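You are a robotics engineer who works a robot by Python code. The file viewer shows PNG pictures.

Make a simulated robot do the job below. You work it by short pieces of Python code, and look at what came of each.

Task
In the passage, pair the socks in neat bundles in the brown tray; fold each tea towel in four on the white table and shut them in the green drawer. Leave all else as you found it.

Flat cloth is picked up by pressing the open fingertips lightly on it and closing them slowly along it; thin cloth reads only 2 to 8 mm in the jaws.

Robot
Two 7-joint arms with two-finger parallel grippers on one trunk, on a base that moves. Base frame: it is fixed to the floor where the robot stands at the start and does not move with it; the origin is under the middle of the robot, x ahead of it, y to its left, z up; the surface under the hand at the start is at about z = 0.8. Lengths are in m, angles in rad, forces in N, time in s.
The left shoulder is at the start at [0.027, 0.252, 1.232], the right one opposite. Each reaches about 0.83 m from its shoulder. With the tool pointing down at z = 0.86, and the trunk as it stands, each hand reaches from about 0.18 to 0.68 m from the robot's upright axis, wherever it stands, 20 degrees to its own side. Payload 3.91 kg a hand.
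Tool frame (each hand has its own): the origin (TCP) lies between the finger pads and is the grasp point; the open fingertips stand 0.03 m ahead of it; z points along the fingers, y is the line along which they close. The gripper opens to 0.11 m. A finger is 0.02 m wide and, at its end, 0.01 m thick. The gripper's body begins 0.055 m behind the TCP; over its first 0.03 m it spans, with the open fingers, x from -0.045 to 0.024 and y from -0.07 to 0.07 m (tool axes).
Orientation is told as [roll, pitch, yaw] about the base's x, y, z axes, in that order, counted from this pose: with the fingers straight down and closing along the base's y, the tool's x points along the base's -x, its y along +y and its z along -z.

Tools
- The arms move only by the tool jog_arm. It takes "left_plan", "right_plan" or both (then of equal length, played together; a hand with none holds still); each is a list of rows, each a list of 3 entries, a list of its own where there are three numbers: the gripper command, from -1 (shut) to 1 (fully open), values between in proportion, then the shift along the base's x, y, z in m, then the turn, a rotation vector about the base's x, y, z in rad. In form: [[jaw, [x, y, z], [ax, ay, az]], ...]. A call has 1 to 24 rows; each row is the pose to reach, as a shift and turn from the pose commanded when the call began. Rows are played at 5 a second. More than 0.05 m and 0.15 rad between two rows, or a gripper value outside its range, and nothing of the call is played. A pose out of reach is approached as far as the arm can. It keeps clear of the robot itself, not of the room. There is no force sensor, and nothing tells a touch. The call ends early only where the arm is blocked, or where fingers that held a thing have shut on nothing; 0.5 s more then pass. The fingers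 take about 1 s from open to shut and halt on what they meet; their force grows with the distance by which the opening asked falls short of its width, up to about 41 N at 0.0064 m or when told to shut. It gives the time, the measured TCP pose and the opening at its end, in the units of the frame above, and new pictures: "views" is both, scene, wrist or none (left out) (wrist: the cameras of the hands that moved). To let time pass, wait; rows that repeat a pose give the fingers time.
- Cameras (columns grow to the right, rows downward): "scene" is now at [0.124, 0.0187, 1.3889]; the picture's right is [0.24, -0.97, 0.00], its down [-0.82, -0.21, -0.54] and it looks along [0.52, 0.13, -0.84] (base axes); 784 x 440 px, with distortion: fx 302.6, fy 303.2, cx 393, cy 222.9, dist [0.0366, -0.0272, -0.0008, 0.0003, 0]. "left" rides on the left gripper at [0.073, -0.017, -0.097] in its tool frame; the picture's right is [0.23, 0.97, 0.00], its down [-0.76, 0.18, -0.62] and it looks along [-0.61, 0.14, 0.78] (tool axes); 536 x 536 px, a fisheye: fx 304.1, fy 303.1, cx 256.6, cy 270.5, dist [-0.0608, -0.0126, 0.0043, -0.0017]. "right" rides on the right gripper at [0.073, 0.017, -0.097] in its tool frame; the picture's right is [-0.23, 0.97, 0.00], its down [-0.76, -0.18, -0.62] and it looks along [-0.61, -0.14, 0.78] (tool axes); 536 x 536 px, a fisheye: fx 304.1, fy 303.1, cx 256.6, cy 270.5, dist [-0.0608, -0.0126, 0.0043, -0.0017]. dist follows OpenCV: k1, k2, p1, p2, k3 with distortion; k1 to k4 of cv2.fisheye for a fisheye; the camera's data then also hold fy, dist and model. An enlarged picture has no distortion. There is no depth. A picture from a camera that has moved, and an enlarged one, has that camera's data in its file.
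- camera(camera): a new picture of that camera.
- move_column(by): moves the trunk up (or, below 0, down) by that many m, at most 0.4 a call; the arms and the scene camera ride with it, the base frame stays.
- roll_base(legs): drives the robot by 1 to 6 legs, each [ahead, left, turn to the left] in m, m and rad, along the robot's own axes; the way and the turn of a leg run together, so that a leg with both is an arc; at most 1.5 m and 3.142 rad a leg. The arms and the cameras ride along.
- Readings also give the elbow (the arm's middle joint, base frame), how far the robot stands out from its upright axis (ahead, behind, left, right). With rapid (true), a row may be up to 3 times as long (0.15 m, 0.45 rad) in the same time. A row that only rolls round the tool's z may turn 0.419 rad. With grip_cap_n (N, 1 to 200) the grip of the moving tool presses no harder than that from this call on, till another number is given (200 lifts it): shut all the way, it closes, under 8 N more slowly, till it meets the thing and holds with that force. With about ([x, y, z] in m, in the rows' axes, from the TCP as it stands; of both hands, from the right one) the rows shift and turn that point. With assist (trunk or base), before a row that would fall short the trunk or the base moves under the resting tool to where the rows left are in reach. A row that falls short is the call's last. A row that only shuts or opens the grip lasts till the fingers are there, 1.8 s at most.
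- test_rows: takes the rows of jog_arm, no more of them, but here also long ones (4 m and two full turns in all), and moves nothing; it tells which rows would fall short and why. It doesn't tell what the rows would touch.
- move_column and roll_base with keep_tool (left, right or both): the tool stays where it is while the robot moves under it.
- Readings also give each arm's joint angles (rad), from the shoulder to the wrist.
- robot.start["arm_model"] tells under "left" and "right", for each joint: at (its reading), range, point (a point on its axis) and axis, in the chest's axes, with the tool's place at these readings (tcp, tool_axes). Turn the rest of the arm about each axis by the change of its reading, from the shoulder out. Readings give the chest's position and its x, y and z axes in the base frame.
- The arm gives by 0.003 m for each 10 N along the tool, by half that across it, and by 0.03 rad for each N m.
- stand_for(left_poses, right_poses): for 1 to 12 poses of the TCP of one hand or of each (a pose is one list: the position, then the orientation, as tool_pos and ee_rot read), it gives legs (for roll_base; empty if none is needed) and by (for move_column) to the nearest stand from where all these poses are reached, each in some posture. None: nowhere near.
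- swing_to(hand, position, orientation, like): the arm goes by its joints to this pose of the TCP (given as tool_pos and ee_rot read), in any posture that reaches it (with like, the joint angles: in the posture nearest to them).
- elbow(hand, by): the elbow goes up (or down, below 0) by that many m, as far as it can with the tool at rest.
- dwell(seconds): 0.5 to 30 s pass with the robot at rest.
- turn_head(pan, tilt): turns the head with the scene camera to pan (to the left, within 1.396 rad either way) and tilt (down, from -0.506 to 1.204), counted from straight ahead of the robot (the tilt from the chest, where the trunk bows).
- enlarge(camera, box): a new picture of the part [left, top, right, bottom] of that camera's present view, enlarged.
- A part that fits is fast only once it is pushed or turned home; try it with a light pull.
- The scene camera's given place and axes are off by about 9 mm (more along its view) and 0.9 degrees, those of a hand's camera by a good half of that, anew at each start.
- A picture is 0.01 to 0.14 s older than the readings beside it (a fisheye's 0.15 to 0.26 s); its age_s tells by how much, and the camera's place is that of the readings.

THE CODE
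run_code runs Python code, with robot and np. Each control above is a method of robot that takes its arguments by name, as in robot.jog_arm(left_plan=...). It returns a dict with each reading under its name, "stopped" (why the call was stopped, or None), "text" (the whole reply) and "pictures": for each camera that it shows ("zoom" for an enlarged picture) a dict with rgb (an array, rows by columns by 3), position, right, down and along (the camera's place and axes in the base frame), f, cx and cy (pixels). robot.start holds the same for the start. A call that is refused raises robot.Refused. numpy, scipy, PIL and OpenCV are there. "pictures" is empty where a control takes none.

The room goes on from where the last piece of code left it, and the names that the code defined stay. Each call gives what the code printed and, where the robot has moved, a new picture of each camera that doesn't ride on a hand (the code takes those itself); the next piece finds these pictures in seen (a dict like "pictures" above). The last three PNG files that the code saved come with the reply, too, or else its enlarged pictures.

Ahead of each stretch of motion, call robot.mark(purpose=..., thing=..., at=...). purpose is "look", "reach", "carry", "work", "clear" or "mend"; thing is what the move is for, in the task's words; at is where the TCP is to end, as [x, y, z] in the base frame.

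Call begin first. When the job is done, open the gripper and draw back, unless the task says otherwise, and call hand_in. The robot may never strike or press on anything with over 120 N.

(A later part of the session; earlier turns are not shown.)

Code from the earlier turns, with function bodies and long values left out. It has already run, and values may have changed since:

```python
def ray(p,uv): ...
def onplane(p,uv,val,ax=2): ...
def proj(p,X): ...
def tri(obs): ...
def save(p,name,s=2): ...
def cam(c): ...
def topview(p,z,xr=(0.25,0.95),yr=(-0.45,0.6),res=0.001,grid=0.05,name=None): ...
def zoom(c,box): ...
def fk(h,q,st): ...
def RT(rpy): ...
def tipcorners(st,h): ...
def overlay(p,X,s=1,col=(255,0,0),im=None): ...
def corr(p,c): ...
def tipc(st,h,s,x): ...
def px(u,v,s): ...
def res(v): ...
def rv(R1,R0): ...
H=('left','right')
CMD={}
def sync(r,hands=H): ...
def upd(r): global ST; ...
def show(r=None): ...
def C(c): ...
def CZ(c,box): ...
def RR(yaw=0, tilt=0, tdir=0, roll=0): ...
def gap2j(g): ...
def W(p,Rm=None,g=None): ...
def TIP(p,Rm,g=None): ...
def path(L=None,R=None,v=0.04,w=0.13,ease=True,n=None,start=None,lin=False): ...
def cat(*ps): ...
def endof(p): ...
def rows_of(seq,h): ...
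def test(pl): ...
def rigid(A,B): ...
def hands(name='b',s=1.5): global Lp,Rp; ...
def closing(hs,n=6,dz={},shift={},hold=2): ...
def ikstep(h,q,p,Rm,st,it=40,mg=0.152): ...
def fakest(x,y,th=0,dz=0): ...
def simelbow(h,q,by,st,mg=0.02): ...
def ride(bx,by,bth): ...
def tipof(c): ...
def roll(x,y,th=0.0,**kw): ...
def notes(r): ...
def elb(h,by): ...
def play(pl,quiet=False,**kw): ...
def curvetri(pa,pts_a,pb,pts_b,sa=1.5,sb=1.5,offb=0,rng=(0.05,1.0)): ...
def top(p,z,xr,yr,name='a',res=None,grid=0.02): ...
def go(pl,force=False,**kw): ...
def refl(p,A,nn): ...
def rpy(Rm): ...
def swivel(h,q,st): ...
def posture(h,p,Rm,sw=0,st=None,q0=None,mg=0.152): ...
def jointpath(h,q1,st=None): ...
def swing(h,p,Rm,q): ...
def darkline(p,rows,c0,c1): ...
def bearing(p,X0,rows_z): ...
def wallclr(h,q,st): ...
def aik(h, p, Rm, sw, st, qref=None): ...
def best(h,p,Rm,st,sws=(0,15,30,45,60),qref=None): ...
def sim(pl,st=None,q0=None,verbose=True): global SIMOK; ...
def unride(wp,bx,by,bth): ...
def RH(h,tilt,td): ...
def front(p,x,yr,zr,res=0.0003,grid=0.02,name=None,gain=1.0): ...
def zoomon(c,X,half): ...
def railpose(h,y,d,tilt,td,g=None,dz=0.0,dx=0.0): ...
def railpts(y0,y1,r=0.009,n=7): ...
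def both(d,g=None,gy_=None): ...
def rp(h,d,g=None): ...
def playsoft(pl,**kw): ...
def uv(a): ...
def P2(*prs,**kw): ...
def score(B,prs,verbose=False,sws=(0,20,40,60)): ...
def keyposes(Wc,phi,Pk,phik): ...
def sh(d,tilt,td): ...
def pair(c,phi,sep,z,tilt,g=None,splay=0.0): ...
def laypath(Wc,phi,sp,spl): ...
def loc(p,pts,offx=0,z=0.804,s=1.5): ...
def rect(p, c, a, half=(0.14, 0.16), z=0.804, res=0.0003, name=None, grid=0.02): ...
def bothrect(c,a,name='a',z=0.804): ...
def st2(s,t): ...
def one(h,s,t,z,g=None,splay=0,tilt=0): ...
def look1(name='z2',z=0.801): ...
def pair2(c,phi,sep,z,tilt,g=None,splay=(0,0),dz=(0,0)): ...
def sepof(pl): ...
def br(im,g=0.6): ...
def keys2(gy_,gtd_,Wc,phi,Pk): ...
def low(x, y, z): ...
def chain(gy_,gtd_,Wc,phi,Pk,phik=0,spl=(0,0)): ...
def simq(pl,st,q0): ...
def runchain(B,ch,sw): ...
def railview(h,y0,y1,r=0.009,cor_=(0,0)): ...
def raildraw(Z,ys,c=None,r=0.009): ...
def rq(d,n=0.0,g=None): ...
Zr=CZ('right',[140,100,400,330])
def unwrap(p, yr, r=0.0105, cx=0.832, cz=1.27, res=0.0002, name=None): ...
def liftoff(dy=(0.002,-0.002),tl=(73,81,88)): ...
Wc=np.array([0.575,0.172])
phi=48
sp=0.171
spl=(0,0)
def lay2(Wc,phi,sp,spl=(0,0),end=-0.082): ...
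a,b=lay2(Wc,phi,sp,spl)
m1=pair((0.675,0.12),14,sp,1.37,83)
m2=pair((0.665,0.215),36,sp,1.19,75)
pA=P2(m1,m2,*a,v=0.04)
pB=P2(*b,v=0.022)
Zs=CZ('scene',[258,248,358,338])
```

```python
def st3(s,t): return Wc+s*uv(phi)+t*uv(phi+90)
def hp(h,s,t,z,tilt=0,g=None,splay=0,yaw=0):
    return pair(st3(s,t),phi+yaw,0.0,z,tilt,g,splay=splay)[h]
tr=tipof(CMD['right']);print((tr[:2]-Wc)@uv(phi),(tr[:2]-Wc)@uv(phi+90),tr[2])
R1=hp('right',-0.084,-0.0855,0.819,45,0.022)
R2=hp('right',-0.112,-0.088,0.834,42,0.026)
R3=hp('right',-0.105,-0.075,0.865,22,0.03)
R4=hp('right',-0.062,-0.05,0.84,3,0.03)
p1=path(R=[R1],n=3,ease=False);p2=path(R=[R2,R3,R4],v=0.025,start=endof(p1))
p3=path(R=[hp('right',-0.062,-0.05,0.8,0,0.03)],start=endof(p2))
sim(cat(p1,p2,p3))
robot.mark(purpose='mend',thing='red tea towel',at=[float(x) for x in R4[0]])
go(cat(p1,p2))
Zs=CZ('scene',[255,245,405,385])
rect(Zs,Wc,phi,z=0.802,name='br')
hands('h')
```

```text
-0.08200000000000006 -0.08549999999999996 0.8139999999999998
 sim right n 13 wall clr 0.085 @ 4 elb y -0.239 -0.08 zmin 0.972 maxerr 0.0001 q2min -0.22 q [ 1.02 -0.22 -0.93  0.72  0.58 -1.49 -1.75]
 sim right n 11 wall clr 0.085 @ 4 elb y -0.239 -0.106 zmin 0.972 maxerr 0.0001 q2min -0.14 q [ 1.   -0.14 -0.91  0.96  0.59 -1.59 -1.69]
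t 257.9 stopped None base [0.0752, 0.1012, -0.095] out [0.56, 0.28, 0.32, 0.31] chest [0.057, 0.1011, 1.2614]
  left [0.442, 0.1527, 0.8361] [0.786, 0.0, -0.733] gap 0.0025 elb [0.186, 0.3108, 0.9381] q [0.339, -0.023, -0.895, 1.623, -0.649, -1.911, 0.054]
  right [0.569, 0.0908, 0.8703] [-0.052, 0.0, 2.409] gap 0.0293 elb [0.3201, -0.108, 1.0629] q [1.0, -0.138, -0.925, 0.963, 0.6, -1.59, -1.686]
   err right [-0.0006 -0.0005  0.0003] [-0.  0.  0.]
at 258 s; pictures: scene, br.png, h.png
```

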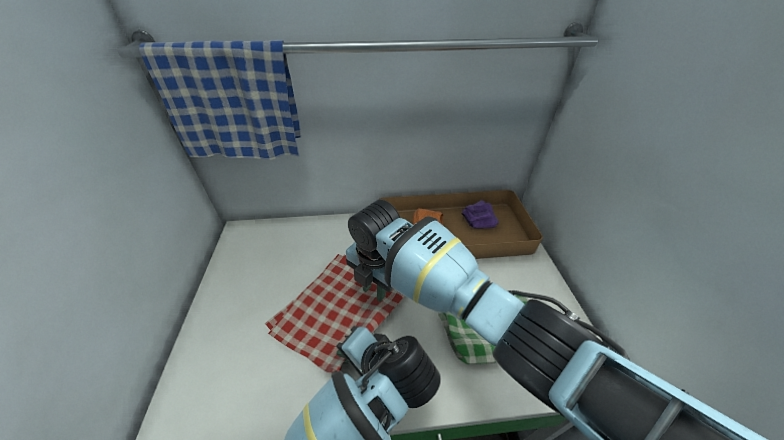

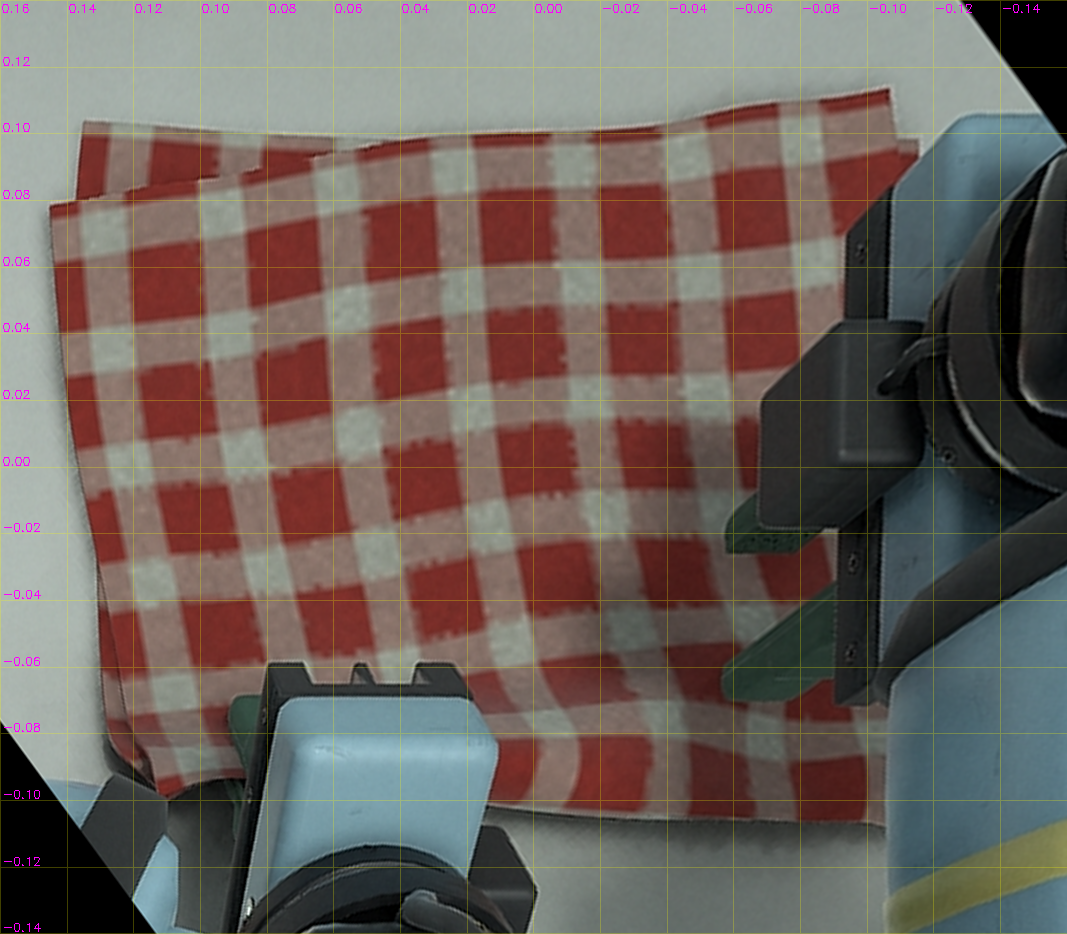

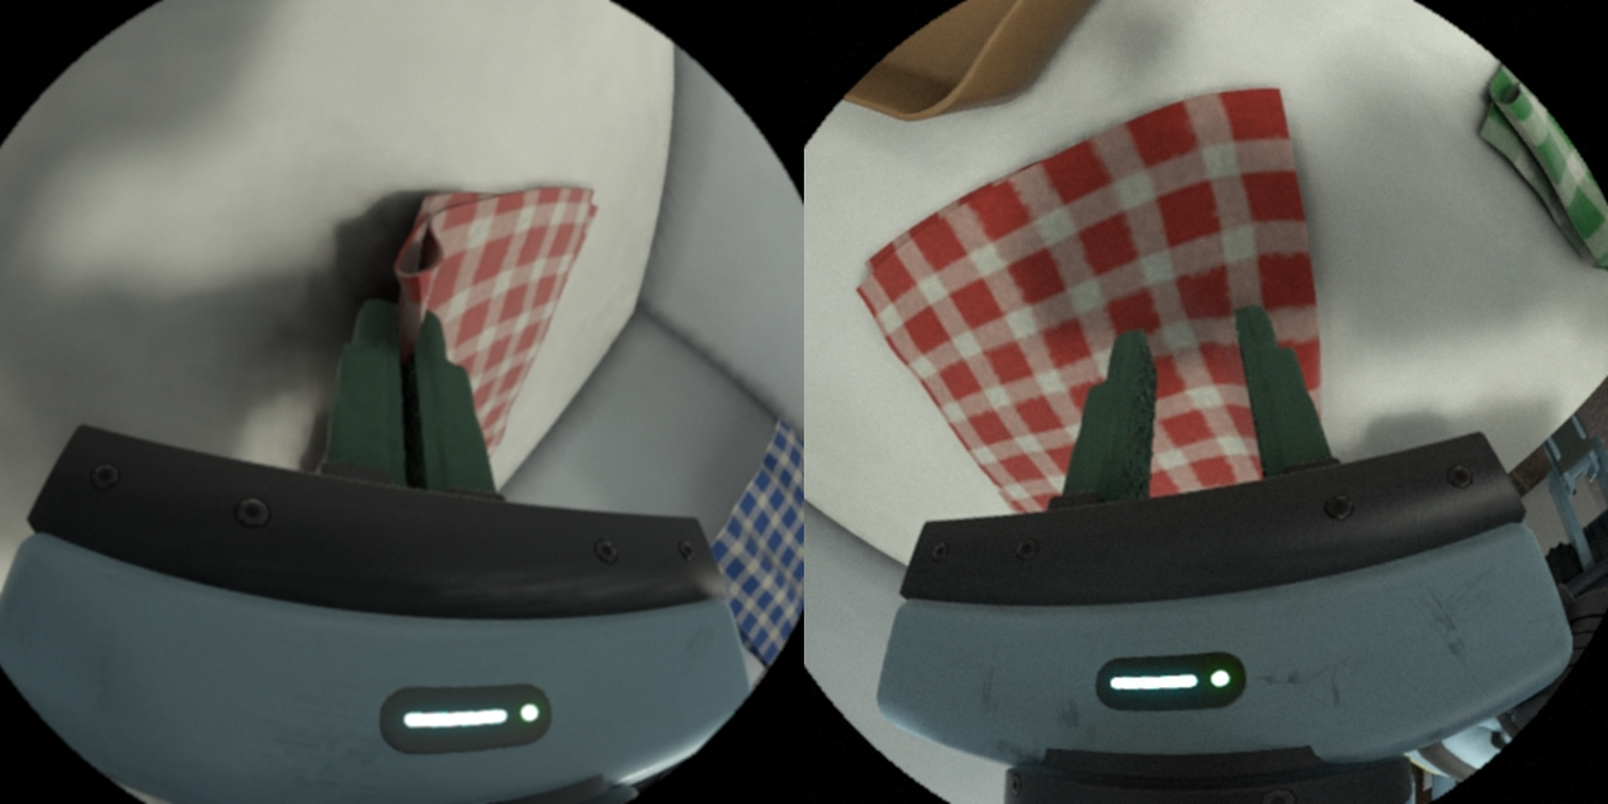

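```python
sN=-0.058;tt=-0.045;g0=0.036;g1=0.014;zc=0.7992
p1=path(R=[hp('right',sN+g0/2-0.004,tt,0.815,0,g0),hp('right',sN+g0/2,tt,zc,0,g0)],v=0.02)
p1['right'].append(p1['right'][-1])
for g in np.linspace(g0,g1,6)[1:]:
    w=hp('right',sN+g/2,tt,zc,0);p1['right'].append((w[0],w[1],gap2j(g)))
robot.mark(purpose='mend',thing='red tea towel',at=[float(x) for x in w[0]])
go(p1)
Zs=CZ('scene',[255,245,405,385])
rect(Zs,Wc,phi,z=0.802,name='br')
Zr=CZ('right',[30,40,400,350]);save(br(Zr['rgb'],0.8),'z2',1.6)
```

```text
sim right n 10 wall clr 0.184 @ 0 elb y -0.094 -0.042 zmin 1.071 maxerr 0.0002 q2min -0.35 q [ 1.18 -0.22 -1.36  0.61  1.01 -1.34 -1.66]
right hand would fall short: row 3, 4, 5 (row 3: the arm would meet the robot's body; short by 0.008 m and 0.0 rad; another posture of the arm reaches the last pose; with assist the robot looks for a place from which the rows are in reach)
Traceback (most recent call last):
  File "code136", line 7, in <module>
    go(p1)
    ~~^^^^
  File "code36", line 21, in go
    if not ok and not force: raise RuntimeError('not played')
                             ^^^^^^^^^^^^^^^^^^^^^^^^^^^^^^^^
RuntimeError: not played
at 258 s; pictures: scene
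```

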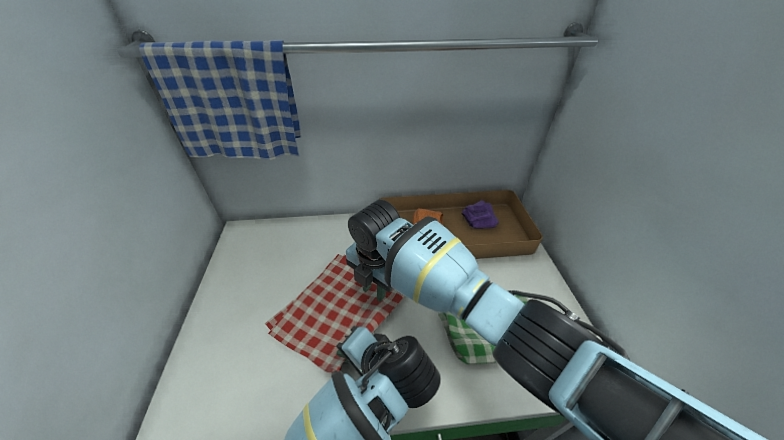

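```python
def inch(sN,tt,g0=0.036,g1=0.014,zc=0.7992,spl=0):
    p1=path(R=[hp('right',sN+g0/2-0.002,tt,0.815,0,g0,spl),hp('right',sN+g0/2,tt,zc,0,g0,spl)],v=0.02)
    p1['right'].append(p1['right'][-1])
    for g in np.linspace(g0,g1,6)[1:]:
        w=hp('right',sN+g/2,tt,zc,0,None,spl);p1['right'].append((w[0],w[1],gap2j(g)))
    return p1
for sN,tt in [(-0.070,-0.048),(-0.074,-0.055),(-0.078,-0.05)]:
    p1=inch(sN,tt);sim(p1);print(sN,tt,robot.test_rows(right_plan=rows_of(p1['right'],'right'))['text'][:200])
```

```text
sim right n 10 wall clr 0.184 @ 0 elb y -0.098 -0.07 zmin 1.068 maxerr 0.0001 q2min -0.25 q [ 1.05 -0.19 -1.06  0.73  0.7  -1.46 -1.7 ]
-0.07 -0.048 every row is in reach
 sim right n 10 wall clr 0.184 @ 0 elb y -0.1 -0.072 zmin 1.068 maxerr 0.0001 q2min -0.25 q [ 1.02 -0.2  -0.96  0.74  0.6  -1.49 -1.75]
-0.074 -0.055 every row is in reach
 sim right n 10 wall clr 0.184 @ 0 elb y -0.102 -0.078 zmin 1.063 maxerr 0.0002 q2min -0.23 q [ 0.99 -0.18 -0.95  0.8   0.59 -1.51 -1.73]
-0.078 -0.05 every row is in reach
at 258 s; pictures: scene
```

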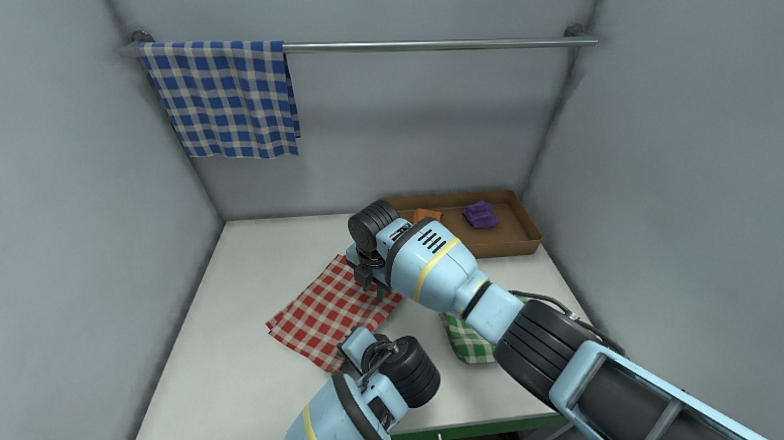

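```python
sN,tt=-0.070,-0.048
p1=inch(sN,tt)
robot.mark(purpose='mend',thing='red tea towel',at=[float(x) for x in p1['right'][-1][0]])
go(p1)
Zs=CZ('scene',[255,245,405,385])
rect(Zs,Wc,phi,z=0.802,name='br')
Zr=CZ('right',[30,40,400,350]);save(br(Zr['rgb'],0.8),'z2',1.6)
```

```text
sim right n 10 wall clr 0.184 @ 0 elb y -0.098 -0.07 zmin 1.068 maxerr 0.0001 q2min -0.25 q [ 1.05 -0.19 -1.06  0.73  0.7  -1.46 -1.7 ]
t 260.1 stopped None base [0.0752, 0.1012, -0.095] out [0.57, 0.28, 0.32, 0.32] chest [0.0569, 0.1012, 1.2614]
  left [0.4418, 0.1528, 0.836] [0.786, 0.0, -0.733] gap 0.0025 elb [0.186, 0.3108, 0.9381] q [0.339, -0.021, -0.895, 1.623, -0.649, -1.911, 0.054]
  right [0.5681, 0.0934, 0.8307] [-0.005, -0.002, 2.41] gap 0.0124 elb [0.3188, -0.084, 1.069] q [1.011, -0.209, -0.946, 0.745, 0.585, -1.491, -1.74]
   err right [-0.0004  0.0003  0.0015] [ 0.005 -0.002  0.001]
at 260 s; pictures: scene, br.png, z2.png
```

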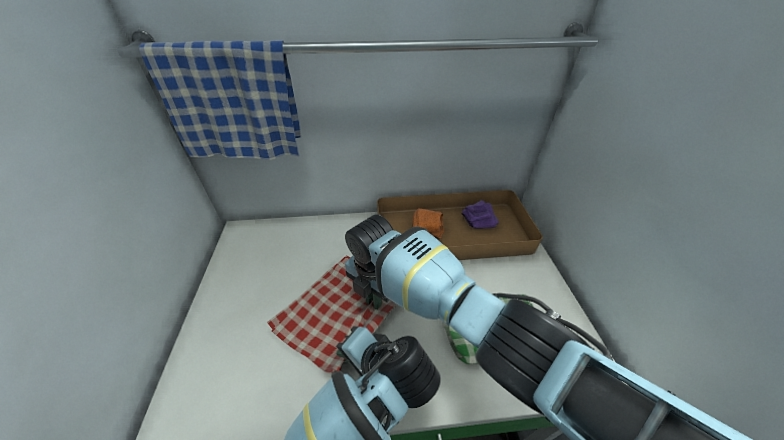

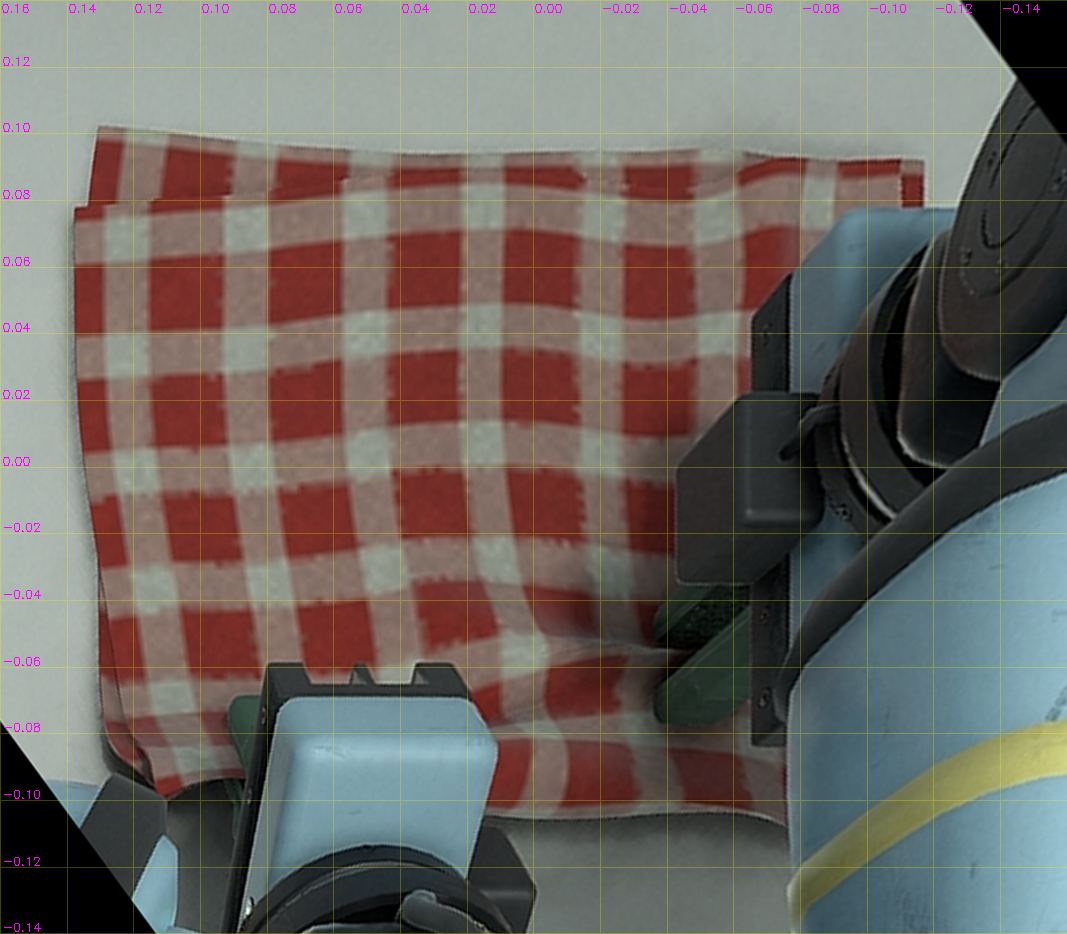

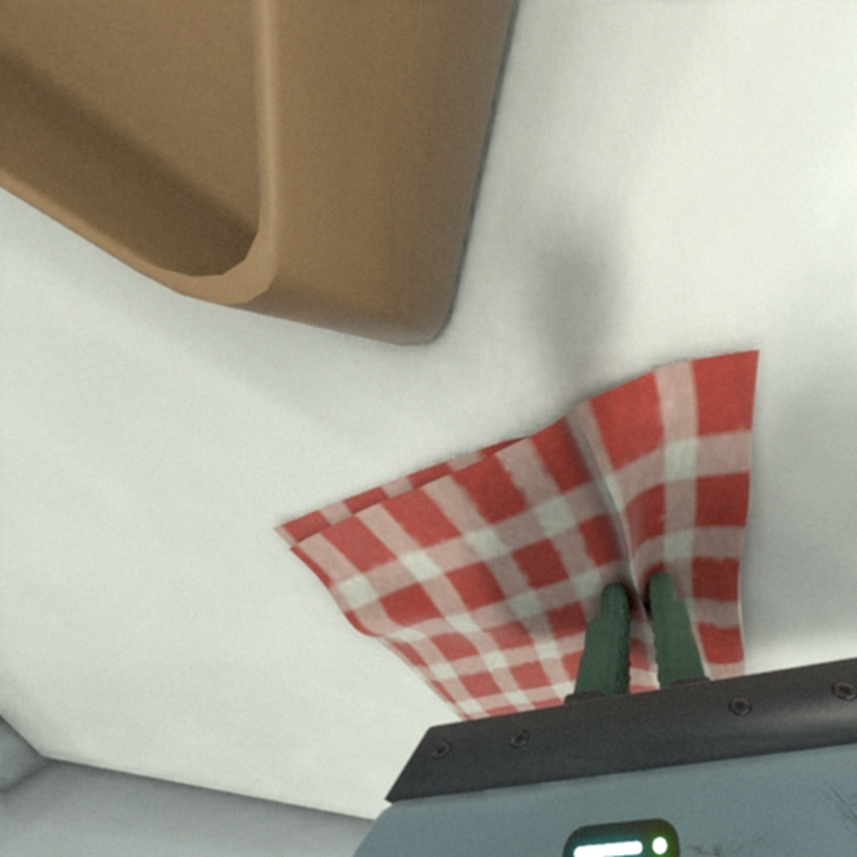

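```python
zc=0.7992
pl={'right':[]}
for g in (0.010,0.0065):
    w=hp('right',sN+g/2,tt,zc,0);pl['right'].append((w[0],w[1],gap2j(g+0.001)))
sF=sN+0.0065
for g in np.linspace(0.0065,0.034,6)[1:]:
    w=hp('right',sF-g/2,tt,zc,0);pl['right'].append((w[0],w[1],gap2j(g)))
go(pl)
Zs=CZ('scene',[255,245,405,385])
rect(Zs,Wc,phi,z=0.802,name='br')
Zr=CZ('right',[30,40,400,350]);save(br(Zr['rgb'],0.8),'z2',1.6)
```

```text
sim right n 7 wall clr 0.184 @ 0 elb y -0.105 -0.085 zmin 1.053 maxerr 0.0001 q2min -0.21 q [ 0.96 -0.14 -0.95  0.88  0.58 -1.54 -1.71]
t 261.8 stopped None base [0.0752, 0.1012, -0.095] out [0.56, 0.28, 0.32, 0.31] chest [0.0569, 0.1012, 1.2614]
  left [0.4418, 0.1528, 0.836] [0.786, 0.0, -0.733] gap 0.0025 elb [0.186, 0.3108, 0.9381] q [0.339, -0.021, -0.895, 1.623, -0.649, -1.911, 0.054]
  right [0.5562, 0.0803, 0.831] [-0.005, 0.003, 2.41] gap 0.0337 elb [0.3109, -0.1061, 1.0518] q [0.958, -0.136, -0.953, 0.902, 0.578, -1.546, -1.705]
   err right [-0.0006  0.0002  0.0018] [ 0.002 -0.006  0.001]
at 262 s; pictures: scene, br.png, z2.png
```

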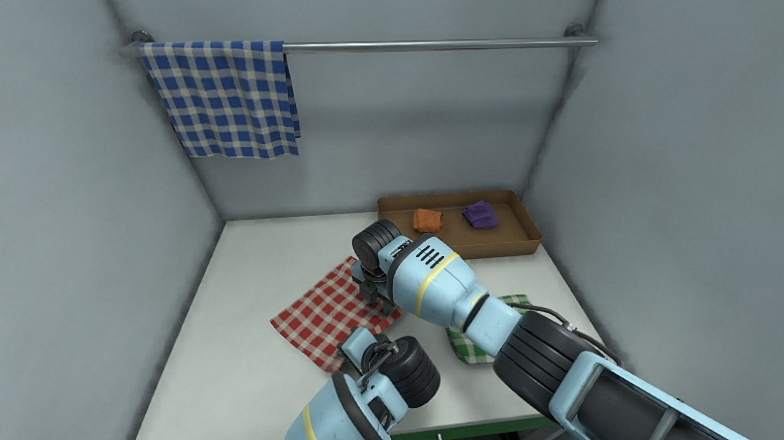

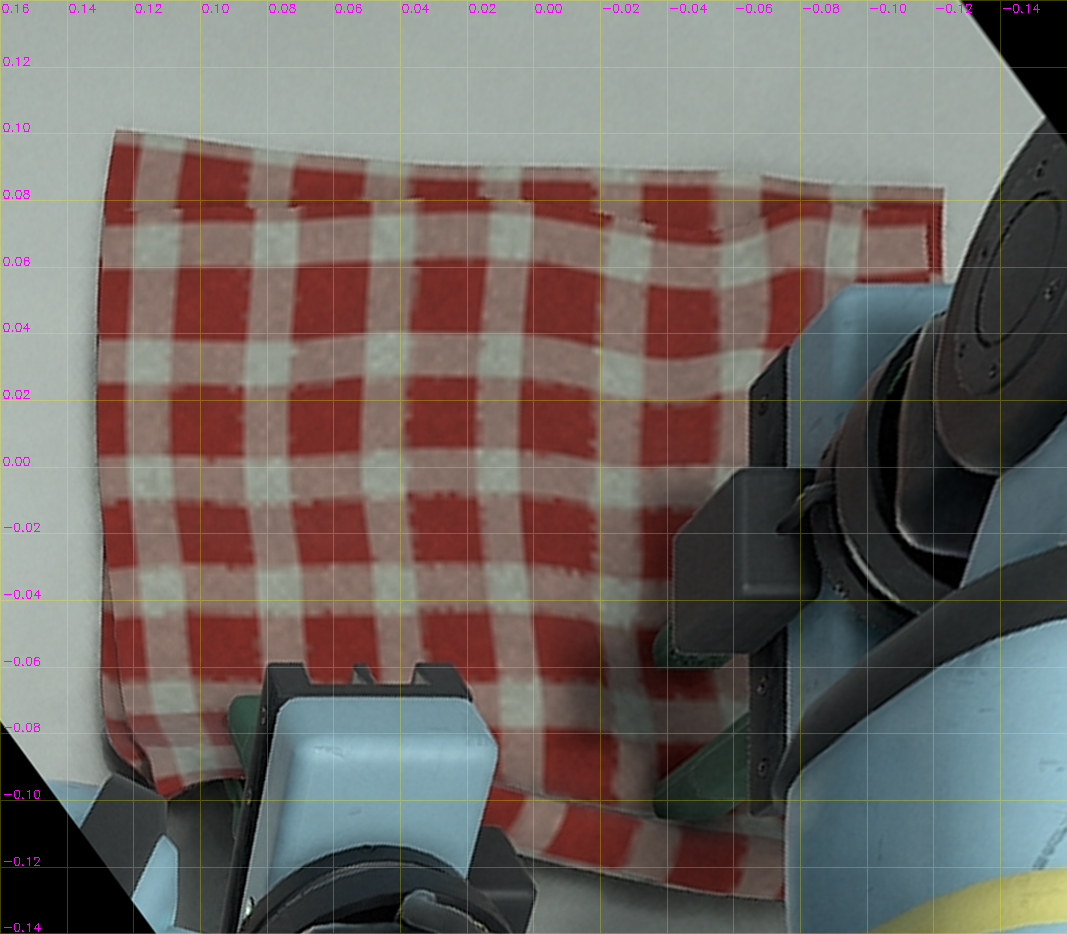

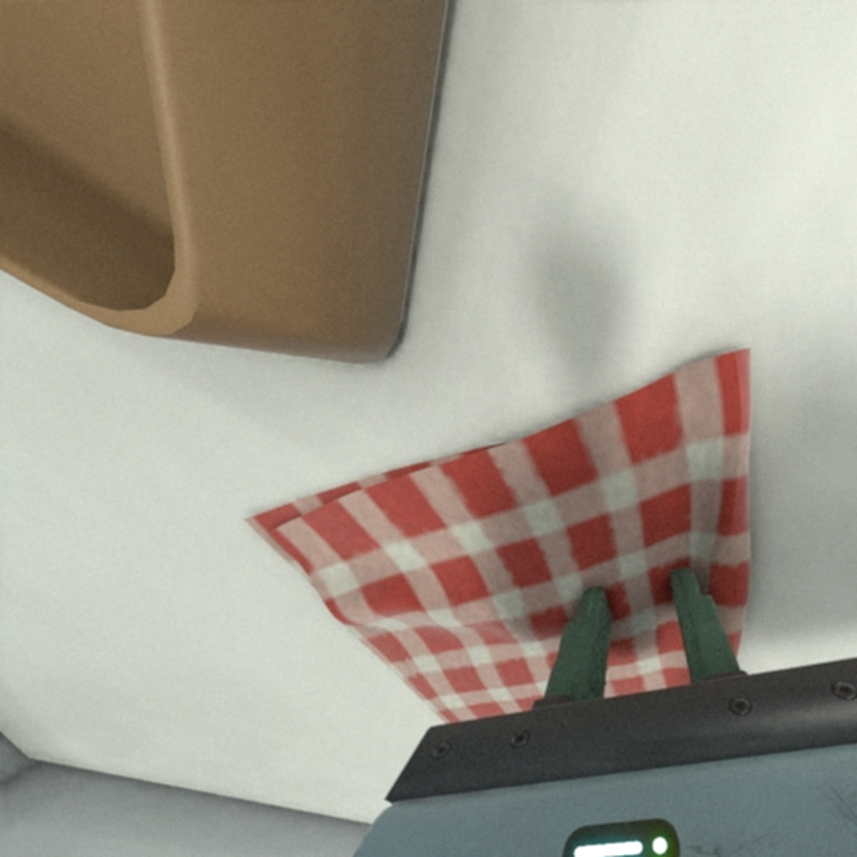

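```python
p2a=phi-90
L1=hp('left',-0.084,0.0855,0.819,45,0.022);R1=hp('right',-0.081,-0.048,0.818,0,0.034)
L2=hp('left',-0.114,0.090,0.836,43,0.026);R2=hp('right',-0.085,-0.05,0.84,0,0.036)
L3=hp('left',-0.085,0.11,0.872,33,0.035,yaw=-8);R3=hp('right',-0.09,-0.046,0.846,0,0.04,yaw=-12)
L4=hp('left',0.015,0.10,0.866,14,0.04,yaw=-45);R4=hp('right',-0.10,-0.025,0.848,0,0.045,yaw=-47)
hv=pair(st3(-0.008,0.004),p2a,0.198,0.828,0,0.045,splay=(-2,3))
p1=path(L=[L1],R=[R1],n=3,ease=False);p2=path(L=[L2,L3,L4,hv['left']],R=[R2,R3,R4,hv['right']],v=0.035,w=0.14,start=endof(p1))
pl=cat(p1,p2);print(sepof(pl))
robot.mark(purpose='reach',thing='red tea towel',at=[float(x) for x in hv['left'][0]])
go(pl)
bothrect(Wc,phi,'br',z=0.802)
hands('h')
```

```text
[0.1339 0.1336 0.1335 0.1397 0.1448 0.1575 0.1623 0.1664 0.1702 0.1728
 0.1725 0.1688 0.1672 0.1684 0.1729 0.1807 0.1919 0.198 ]
 sim left n 18 wall clr 0.125 @ 0 elb y 0.266 0.309 zmin 0.929 maxerr 0.0002 q2min -0.22 q [ 0.8  -0.13  0.02  1.09 -0.15 -1.74 -2.16]
 sim right n 18 wall clr 0.184 @ 0 elb y -0.121 -0.087 zmin 0.992 maxerr 0.0001 q2min -0.19 q [ 0.66 -0.19 -0.67  1.32  0.2  -1.8  -0.21]
left hand would fall short: row 5 (row 5: the arm would meet the robot's body; short by 0.011 m and 0.035 rad; another posture of the arm reaches the last pose; with assist the robot looks for a place from which the rows are in reach)
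Traceback (most recent call last):
  File "code140", line 10, in <module>
    go(pl)
    ~~^^^^
  File "code36", line 21, in go
    if not ok and not force: raise RuntimeError('not played')
                             ^^^^^^^^^^^^^^^^^^^^^^^^^^^^^^^^
RuntimeError: not played
at 262 s; pictures: scene
```

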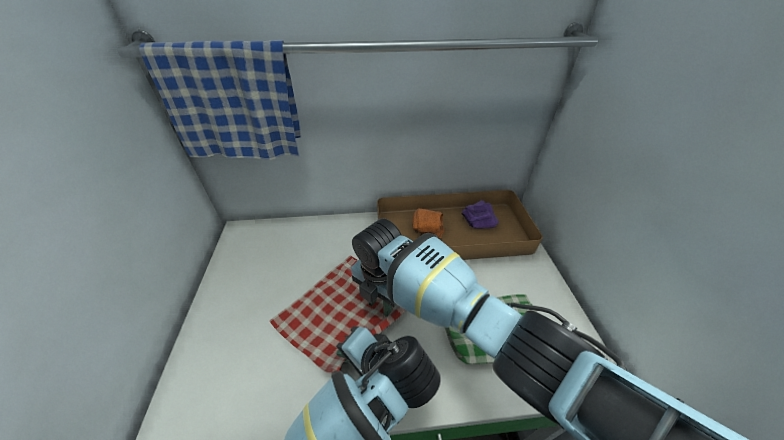

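```python
for (s2_,t2_,y2,tl2,s3_,t3_,y3) in [(-0.106,0.10,-10,42,-0.08,0.115,-20),(-0.104,0.108,-14,40,-0.075,0.12,-25)]:
    L2=hp('left',s2_,t2_,0.838,tl2,0.026,yaw=y2)
    L3=hp('left',s3_,t3_,0.868,31,0.035,yaw=y3)
    p2=path(L=[L2,L3,L4,hv['left']],R=[R2,R3,R4,hv['right']],v=0.035,w=0.14,start=endof(p1))
    pl=cat(p1,p2);print(sepof(pl).min())
    tx=robot.test_rows(**{h+'_plan':rows_of(s,h) for h,s in pl.items()})['text'];print(tx[:300])
    if 'every row' in tx: break
go(pl)
bothrect(Wc,phi,'br',z=0.802)
hands('h')
```

```text
0.1335
every row is in reach
 sim left n 18 wall clr 0.125 @ 0 elb y 0.265 0.335 zmin 0.927 maxerr 0.0001 q2min -0.23 q [ 0.8  -0.13  0.    1.09 -0.13 -1.74 -2.16]
 sim right n 18 wall clr 0.184 @ 0 elb y -0.12 -0.087 zmin 0.992 maxerr 0.0001 q2min -0.19 q [ 0.66 -0.19 -0.67  1.32  0.2  -1.8  -0.21]
t 266.0 stopped None base [0.0752, 0.1012, -0.095] out [0.6, 0.28, 0.37, 0.32] chest [0.0566, 0.1013, 1.2616]
  left [0.6315, 0.2417, 0.8591] [0.0, 0.033, -2.307] gap 0.0445 elb [0.3492, 0.37, 1.0371] q [0.883, 0.18, -0.564, 1.091, 0.469, -1.688, -1.817]
  right [0.4987, 0.0935, 0.8585] [0.004, -0.053, 0.839] gap 0.0457 elb [0.2482, -0.0952, 0.9941] q [0.675, -0.168, -0.705, 1.321, 0.255, -1.789, -0.176]
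   err left [-0.0007  0.0002  0.0011] [-0.001  0.001 -0.003]
   err right [-0.0007 -0.0005  0.0005] [0.003 0.003 0.001]
at 266 s; pictures: scene, br.png, h.png
```

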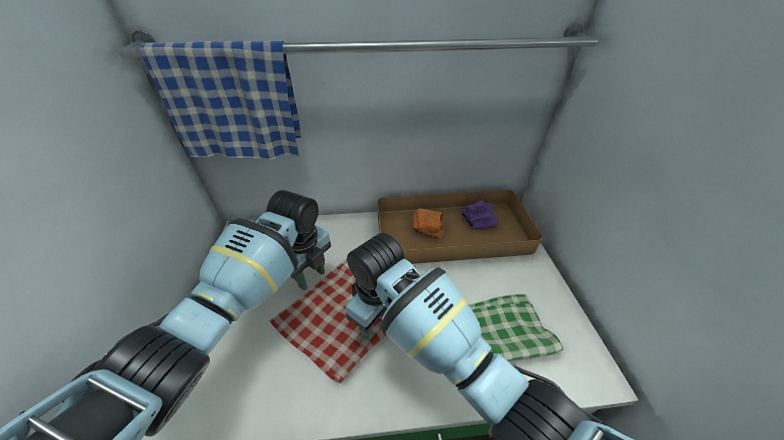

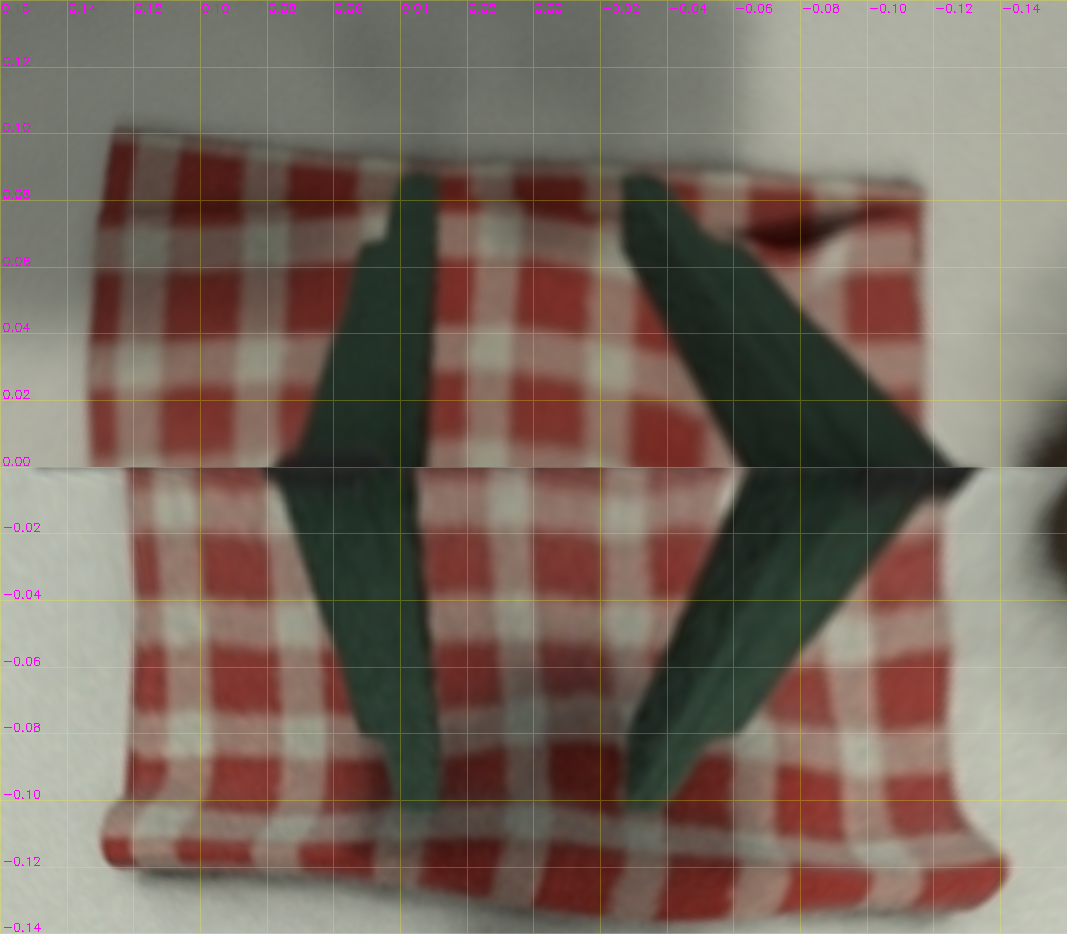

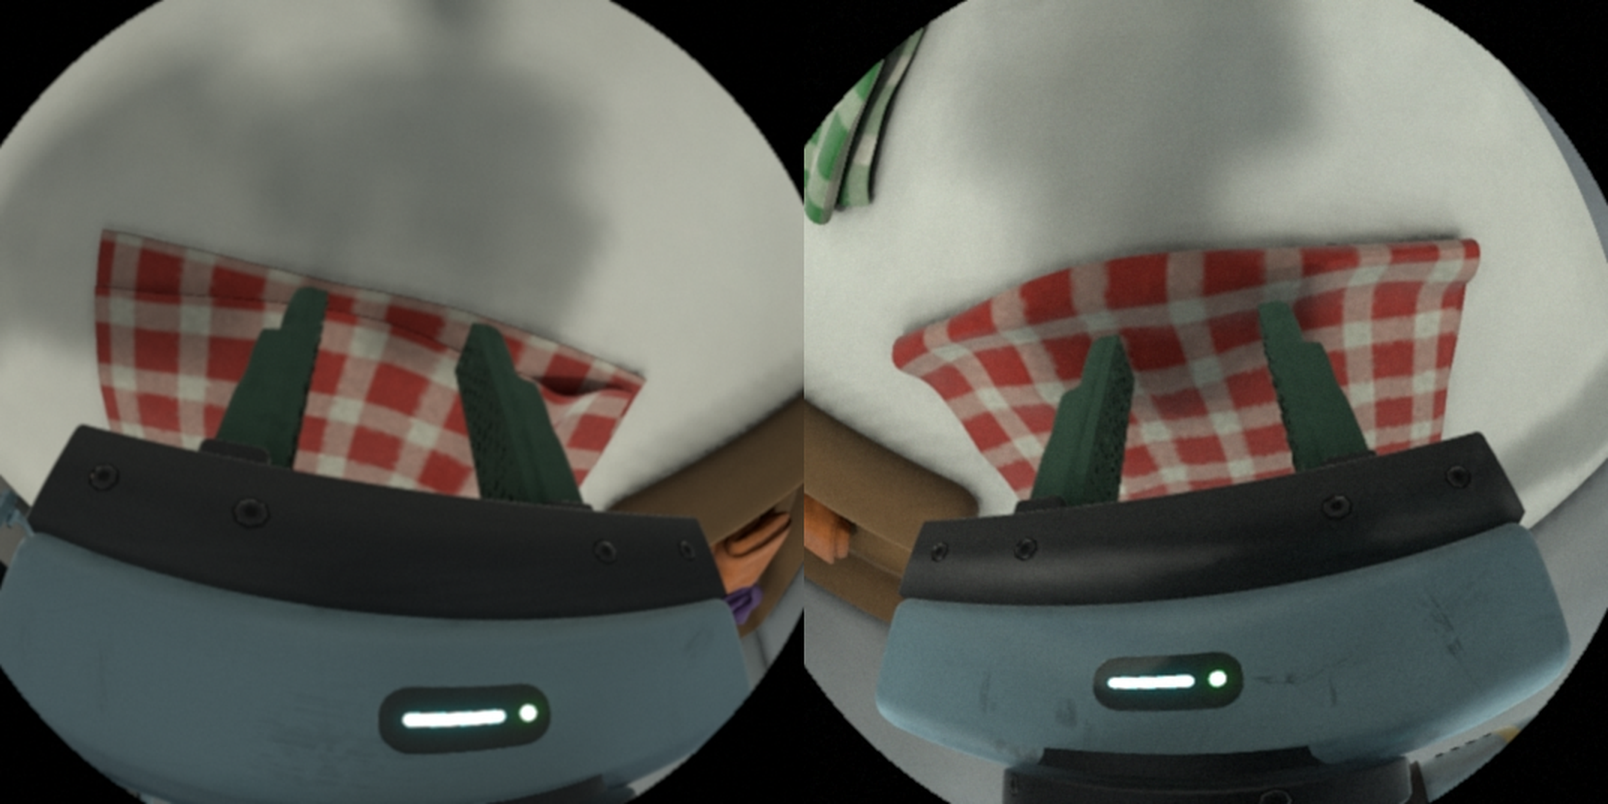

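```python
def mp(h,s,t,z,g=None,splay=0,tilt=0): return pair(st3(s,t),p2a,0.0,z,tilt,g,splay=splay)[h]
Ld=mp('left',0.0925,0.004,0.799,0.043,-2);Rd=mp('right',-0.120,-0.004,0.799,0.045,2)
Lh=mp('left',0.0925,0.004,0.815,0.043,-2);Rh=mp('right',-0.120,-0.004,0.822,0.045,2)
robot.mark(purpose='reach',thing='red tea towel',at=[float(x) for x in Ld[0]])
go(path(L=[Lh,Ld],R=[Rh,Rd],v=0.012))
bothrect(Wc,phi,'br',z=0.801)
def tips(name='z2'):
    Zr=CZ('right',[160,140,380,300]);Zl=CZ('left',[156,130,376,290])
    save(br(np.hstack([Zl['rgb'],Zr['rgb']])),name,1.4)
tips()
```

```text
sim left n 5 wall clr 0.094 @ 0 elb y 0.364 0.369 zmin 1.035 maxerr 0.0001 q2min 0.16 q [ 0.88  0.16 -0.57  0.99  0.46 -1.6  -1.84]
 sim right n 5 wall clr 0.185 @ 0 elb y -0.104 -0.099 zmin 0.988 maxerr 0.0002 q2min -0.16 q [ 0.65 -0.14 -0.71  1.28  0.25 -1.73 -0.2 ]
t 267.6 stopped None base [0.0752, 0.1012, -0.095] out [0.6, 0.28, 0.36, 0.32] chest [0.0556, 0.1009, 1.2617]
  left [0.6323, 0.2432, 0.8327] [-0.004, 0.033, -2.305] gap 0.0418 elb [0.3481, 0.3649, 1.036] q [0.88, 0.164, -0.576, 1.002, 0.461, -1.607, -1.838]
  right [0.4963, 0.0791, 0.8309] [-0.001, -0.036, 0.842] gap 0.043 elb [0.2419, -0.1041, 0.9878] q [0.651, -0.14, -0.71, 1.281, 0.25, -1.733, -0.199]
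   err left [-0.0009  0.0006  0.0037] [ 0.001  0.004 -0.001]
   err right [-0.0007 -0.0003  0.0019] [ 0.    -0.001  0.004]
at 268 s; pictures: scene, br.png, z2.png
```

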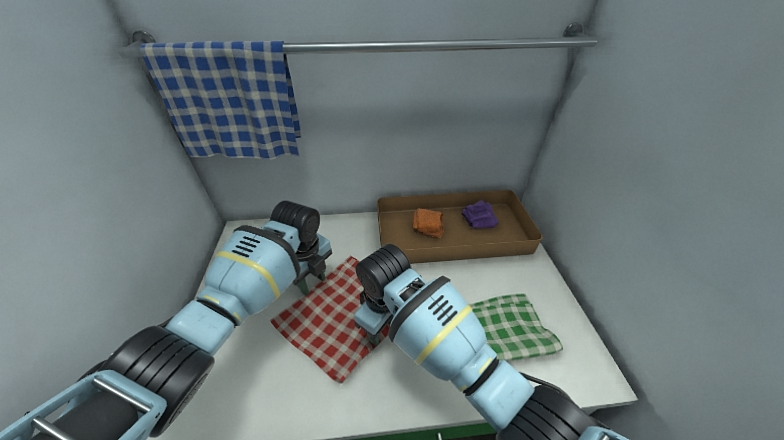

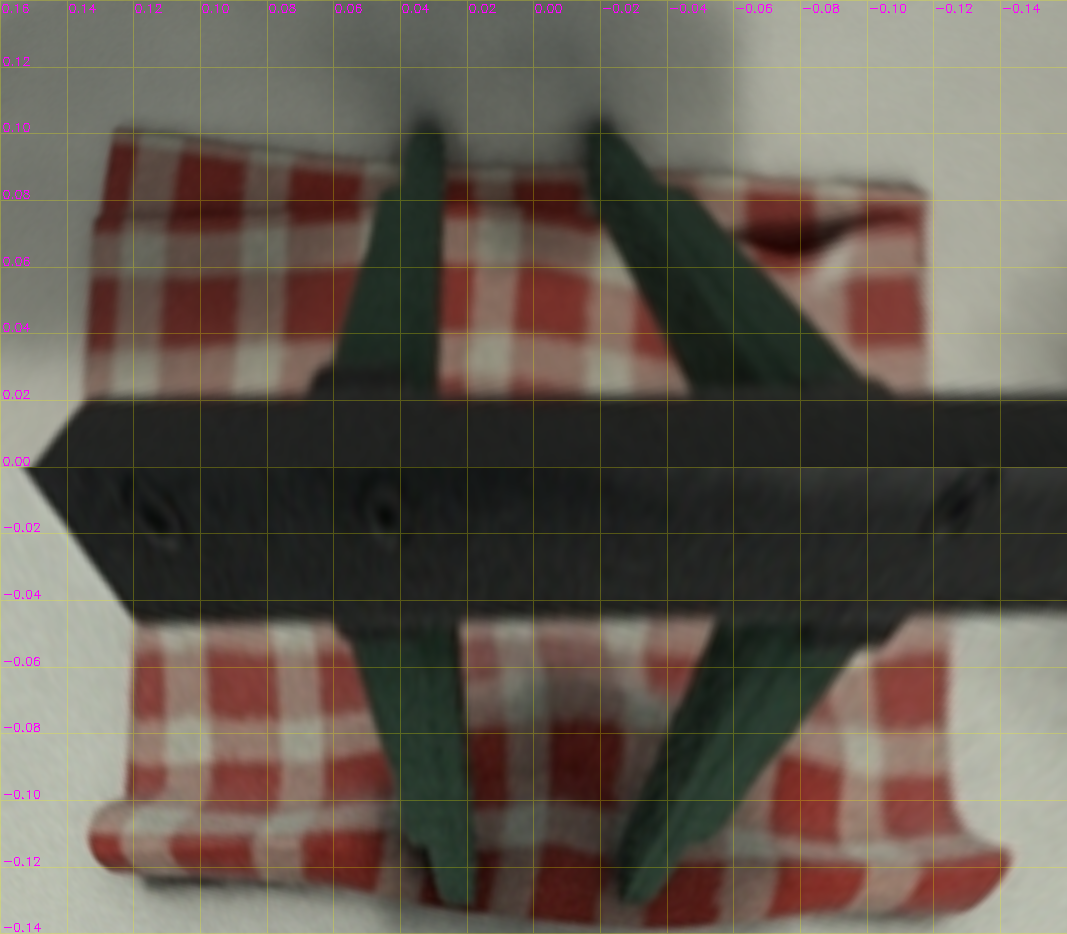

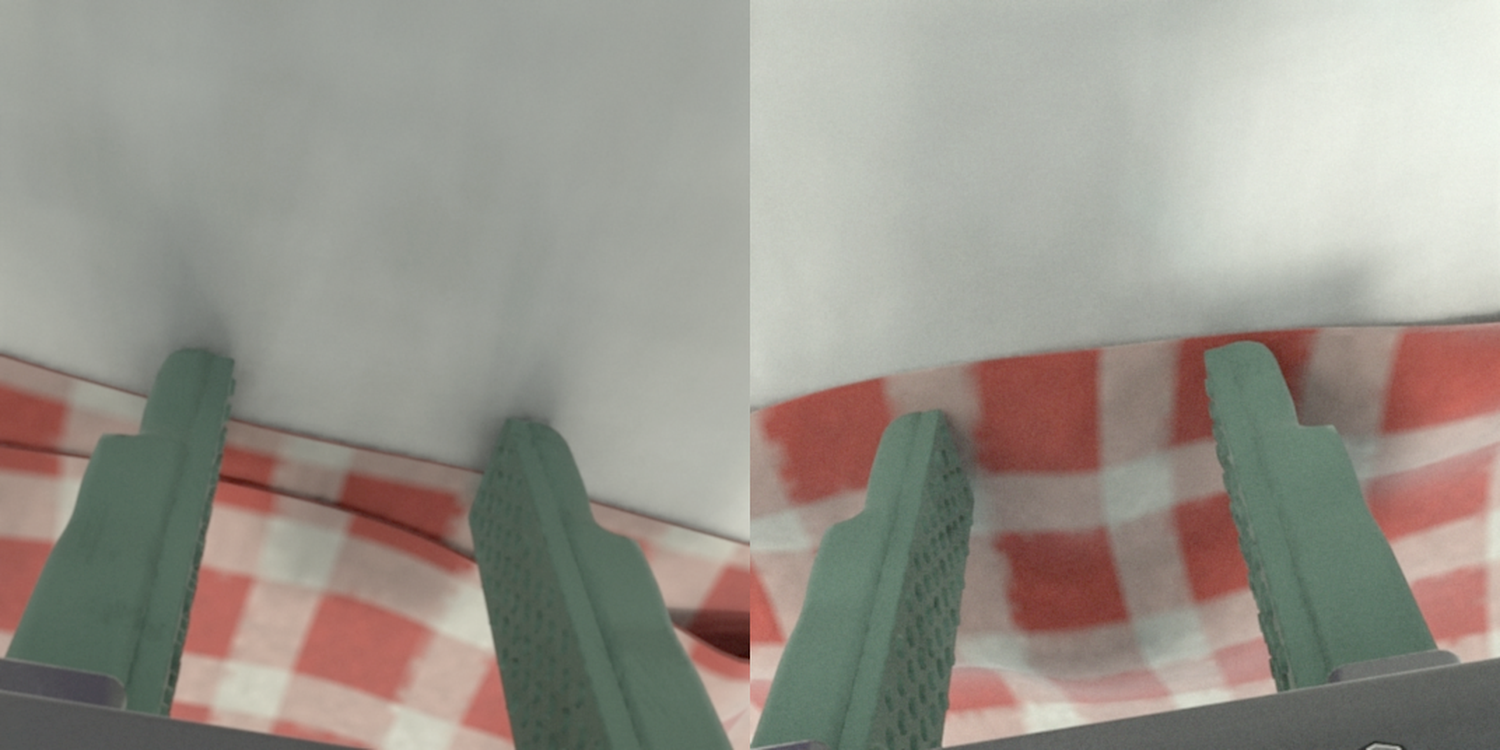

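```python
robot.mark(purpose='work',thing='red tea towel',at=[float(x) for x in CMD['left'][0]])
pl=closing(H,n=7,dz={'left':0.001,'right':0.0})
pl={h:s[1:] for h,s in pl.items()}
playsoft(pl)
bothrect(Wc,phi,'br',z=0.801)
tips()
```

```text
t 270.3 stopped None base [0.0752, 0.1012, -0.095] out [0.6, 0.28, 0.36, 0.32] chest [0.0561, 0.101, 1.2615]
  left [0.6328, 0.2421, 0.8327] [0.0, 0.031, -2.304] gap 0.002 elb [0.3479, 0.3651, 1.035] q [0.88, 0.164, -0.574, 1.005, 0.463, -1.607, -1.836]
  right [0.4963, 0.0795, 0.8309] [-0.004, -0.035, 0.836] gap 0.002 elb [0.2419, -0.1032, 0.9879] q [0.653, -0.141, -0.71, 1.283, 0.246, -1.737, -0.194]
   err left [-0.0004 -0.0005  0.0027] [-0.003  0.003 -0.   ]
   err right [-0.0007  0.0001  0.0019] [-0.003 -0.003 -0.002]
at 270 s; pictures: scene, br.png, z2.png
```

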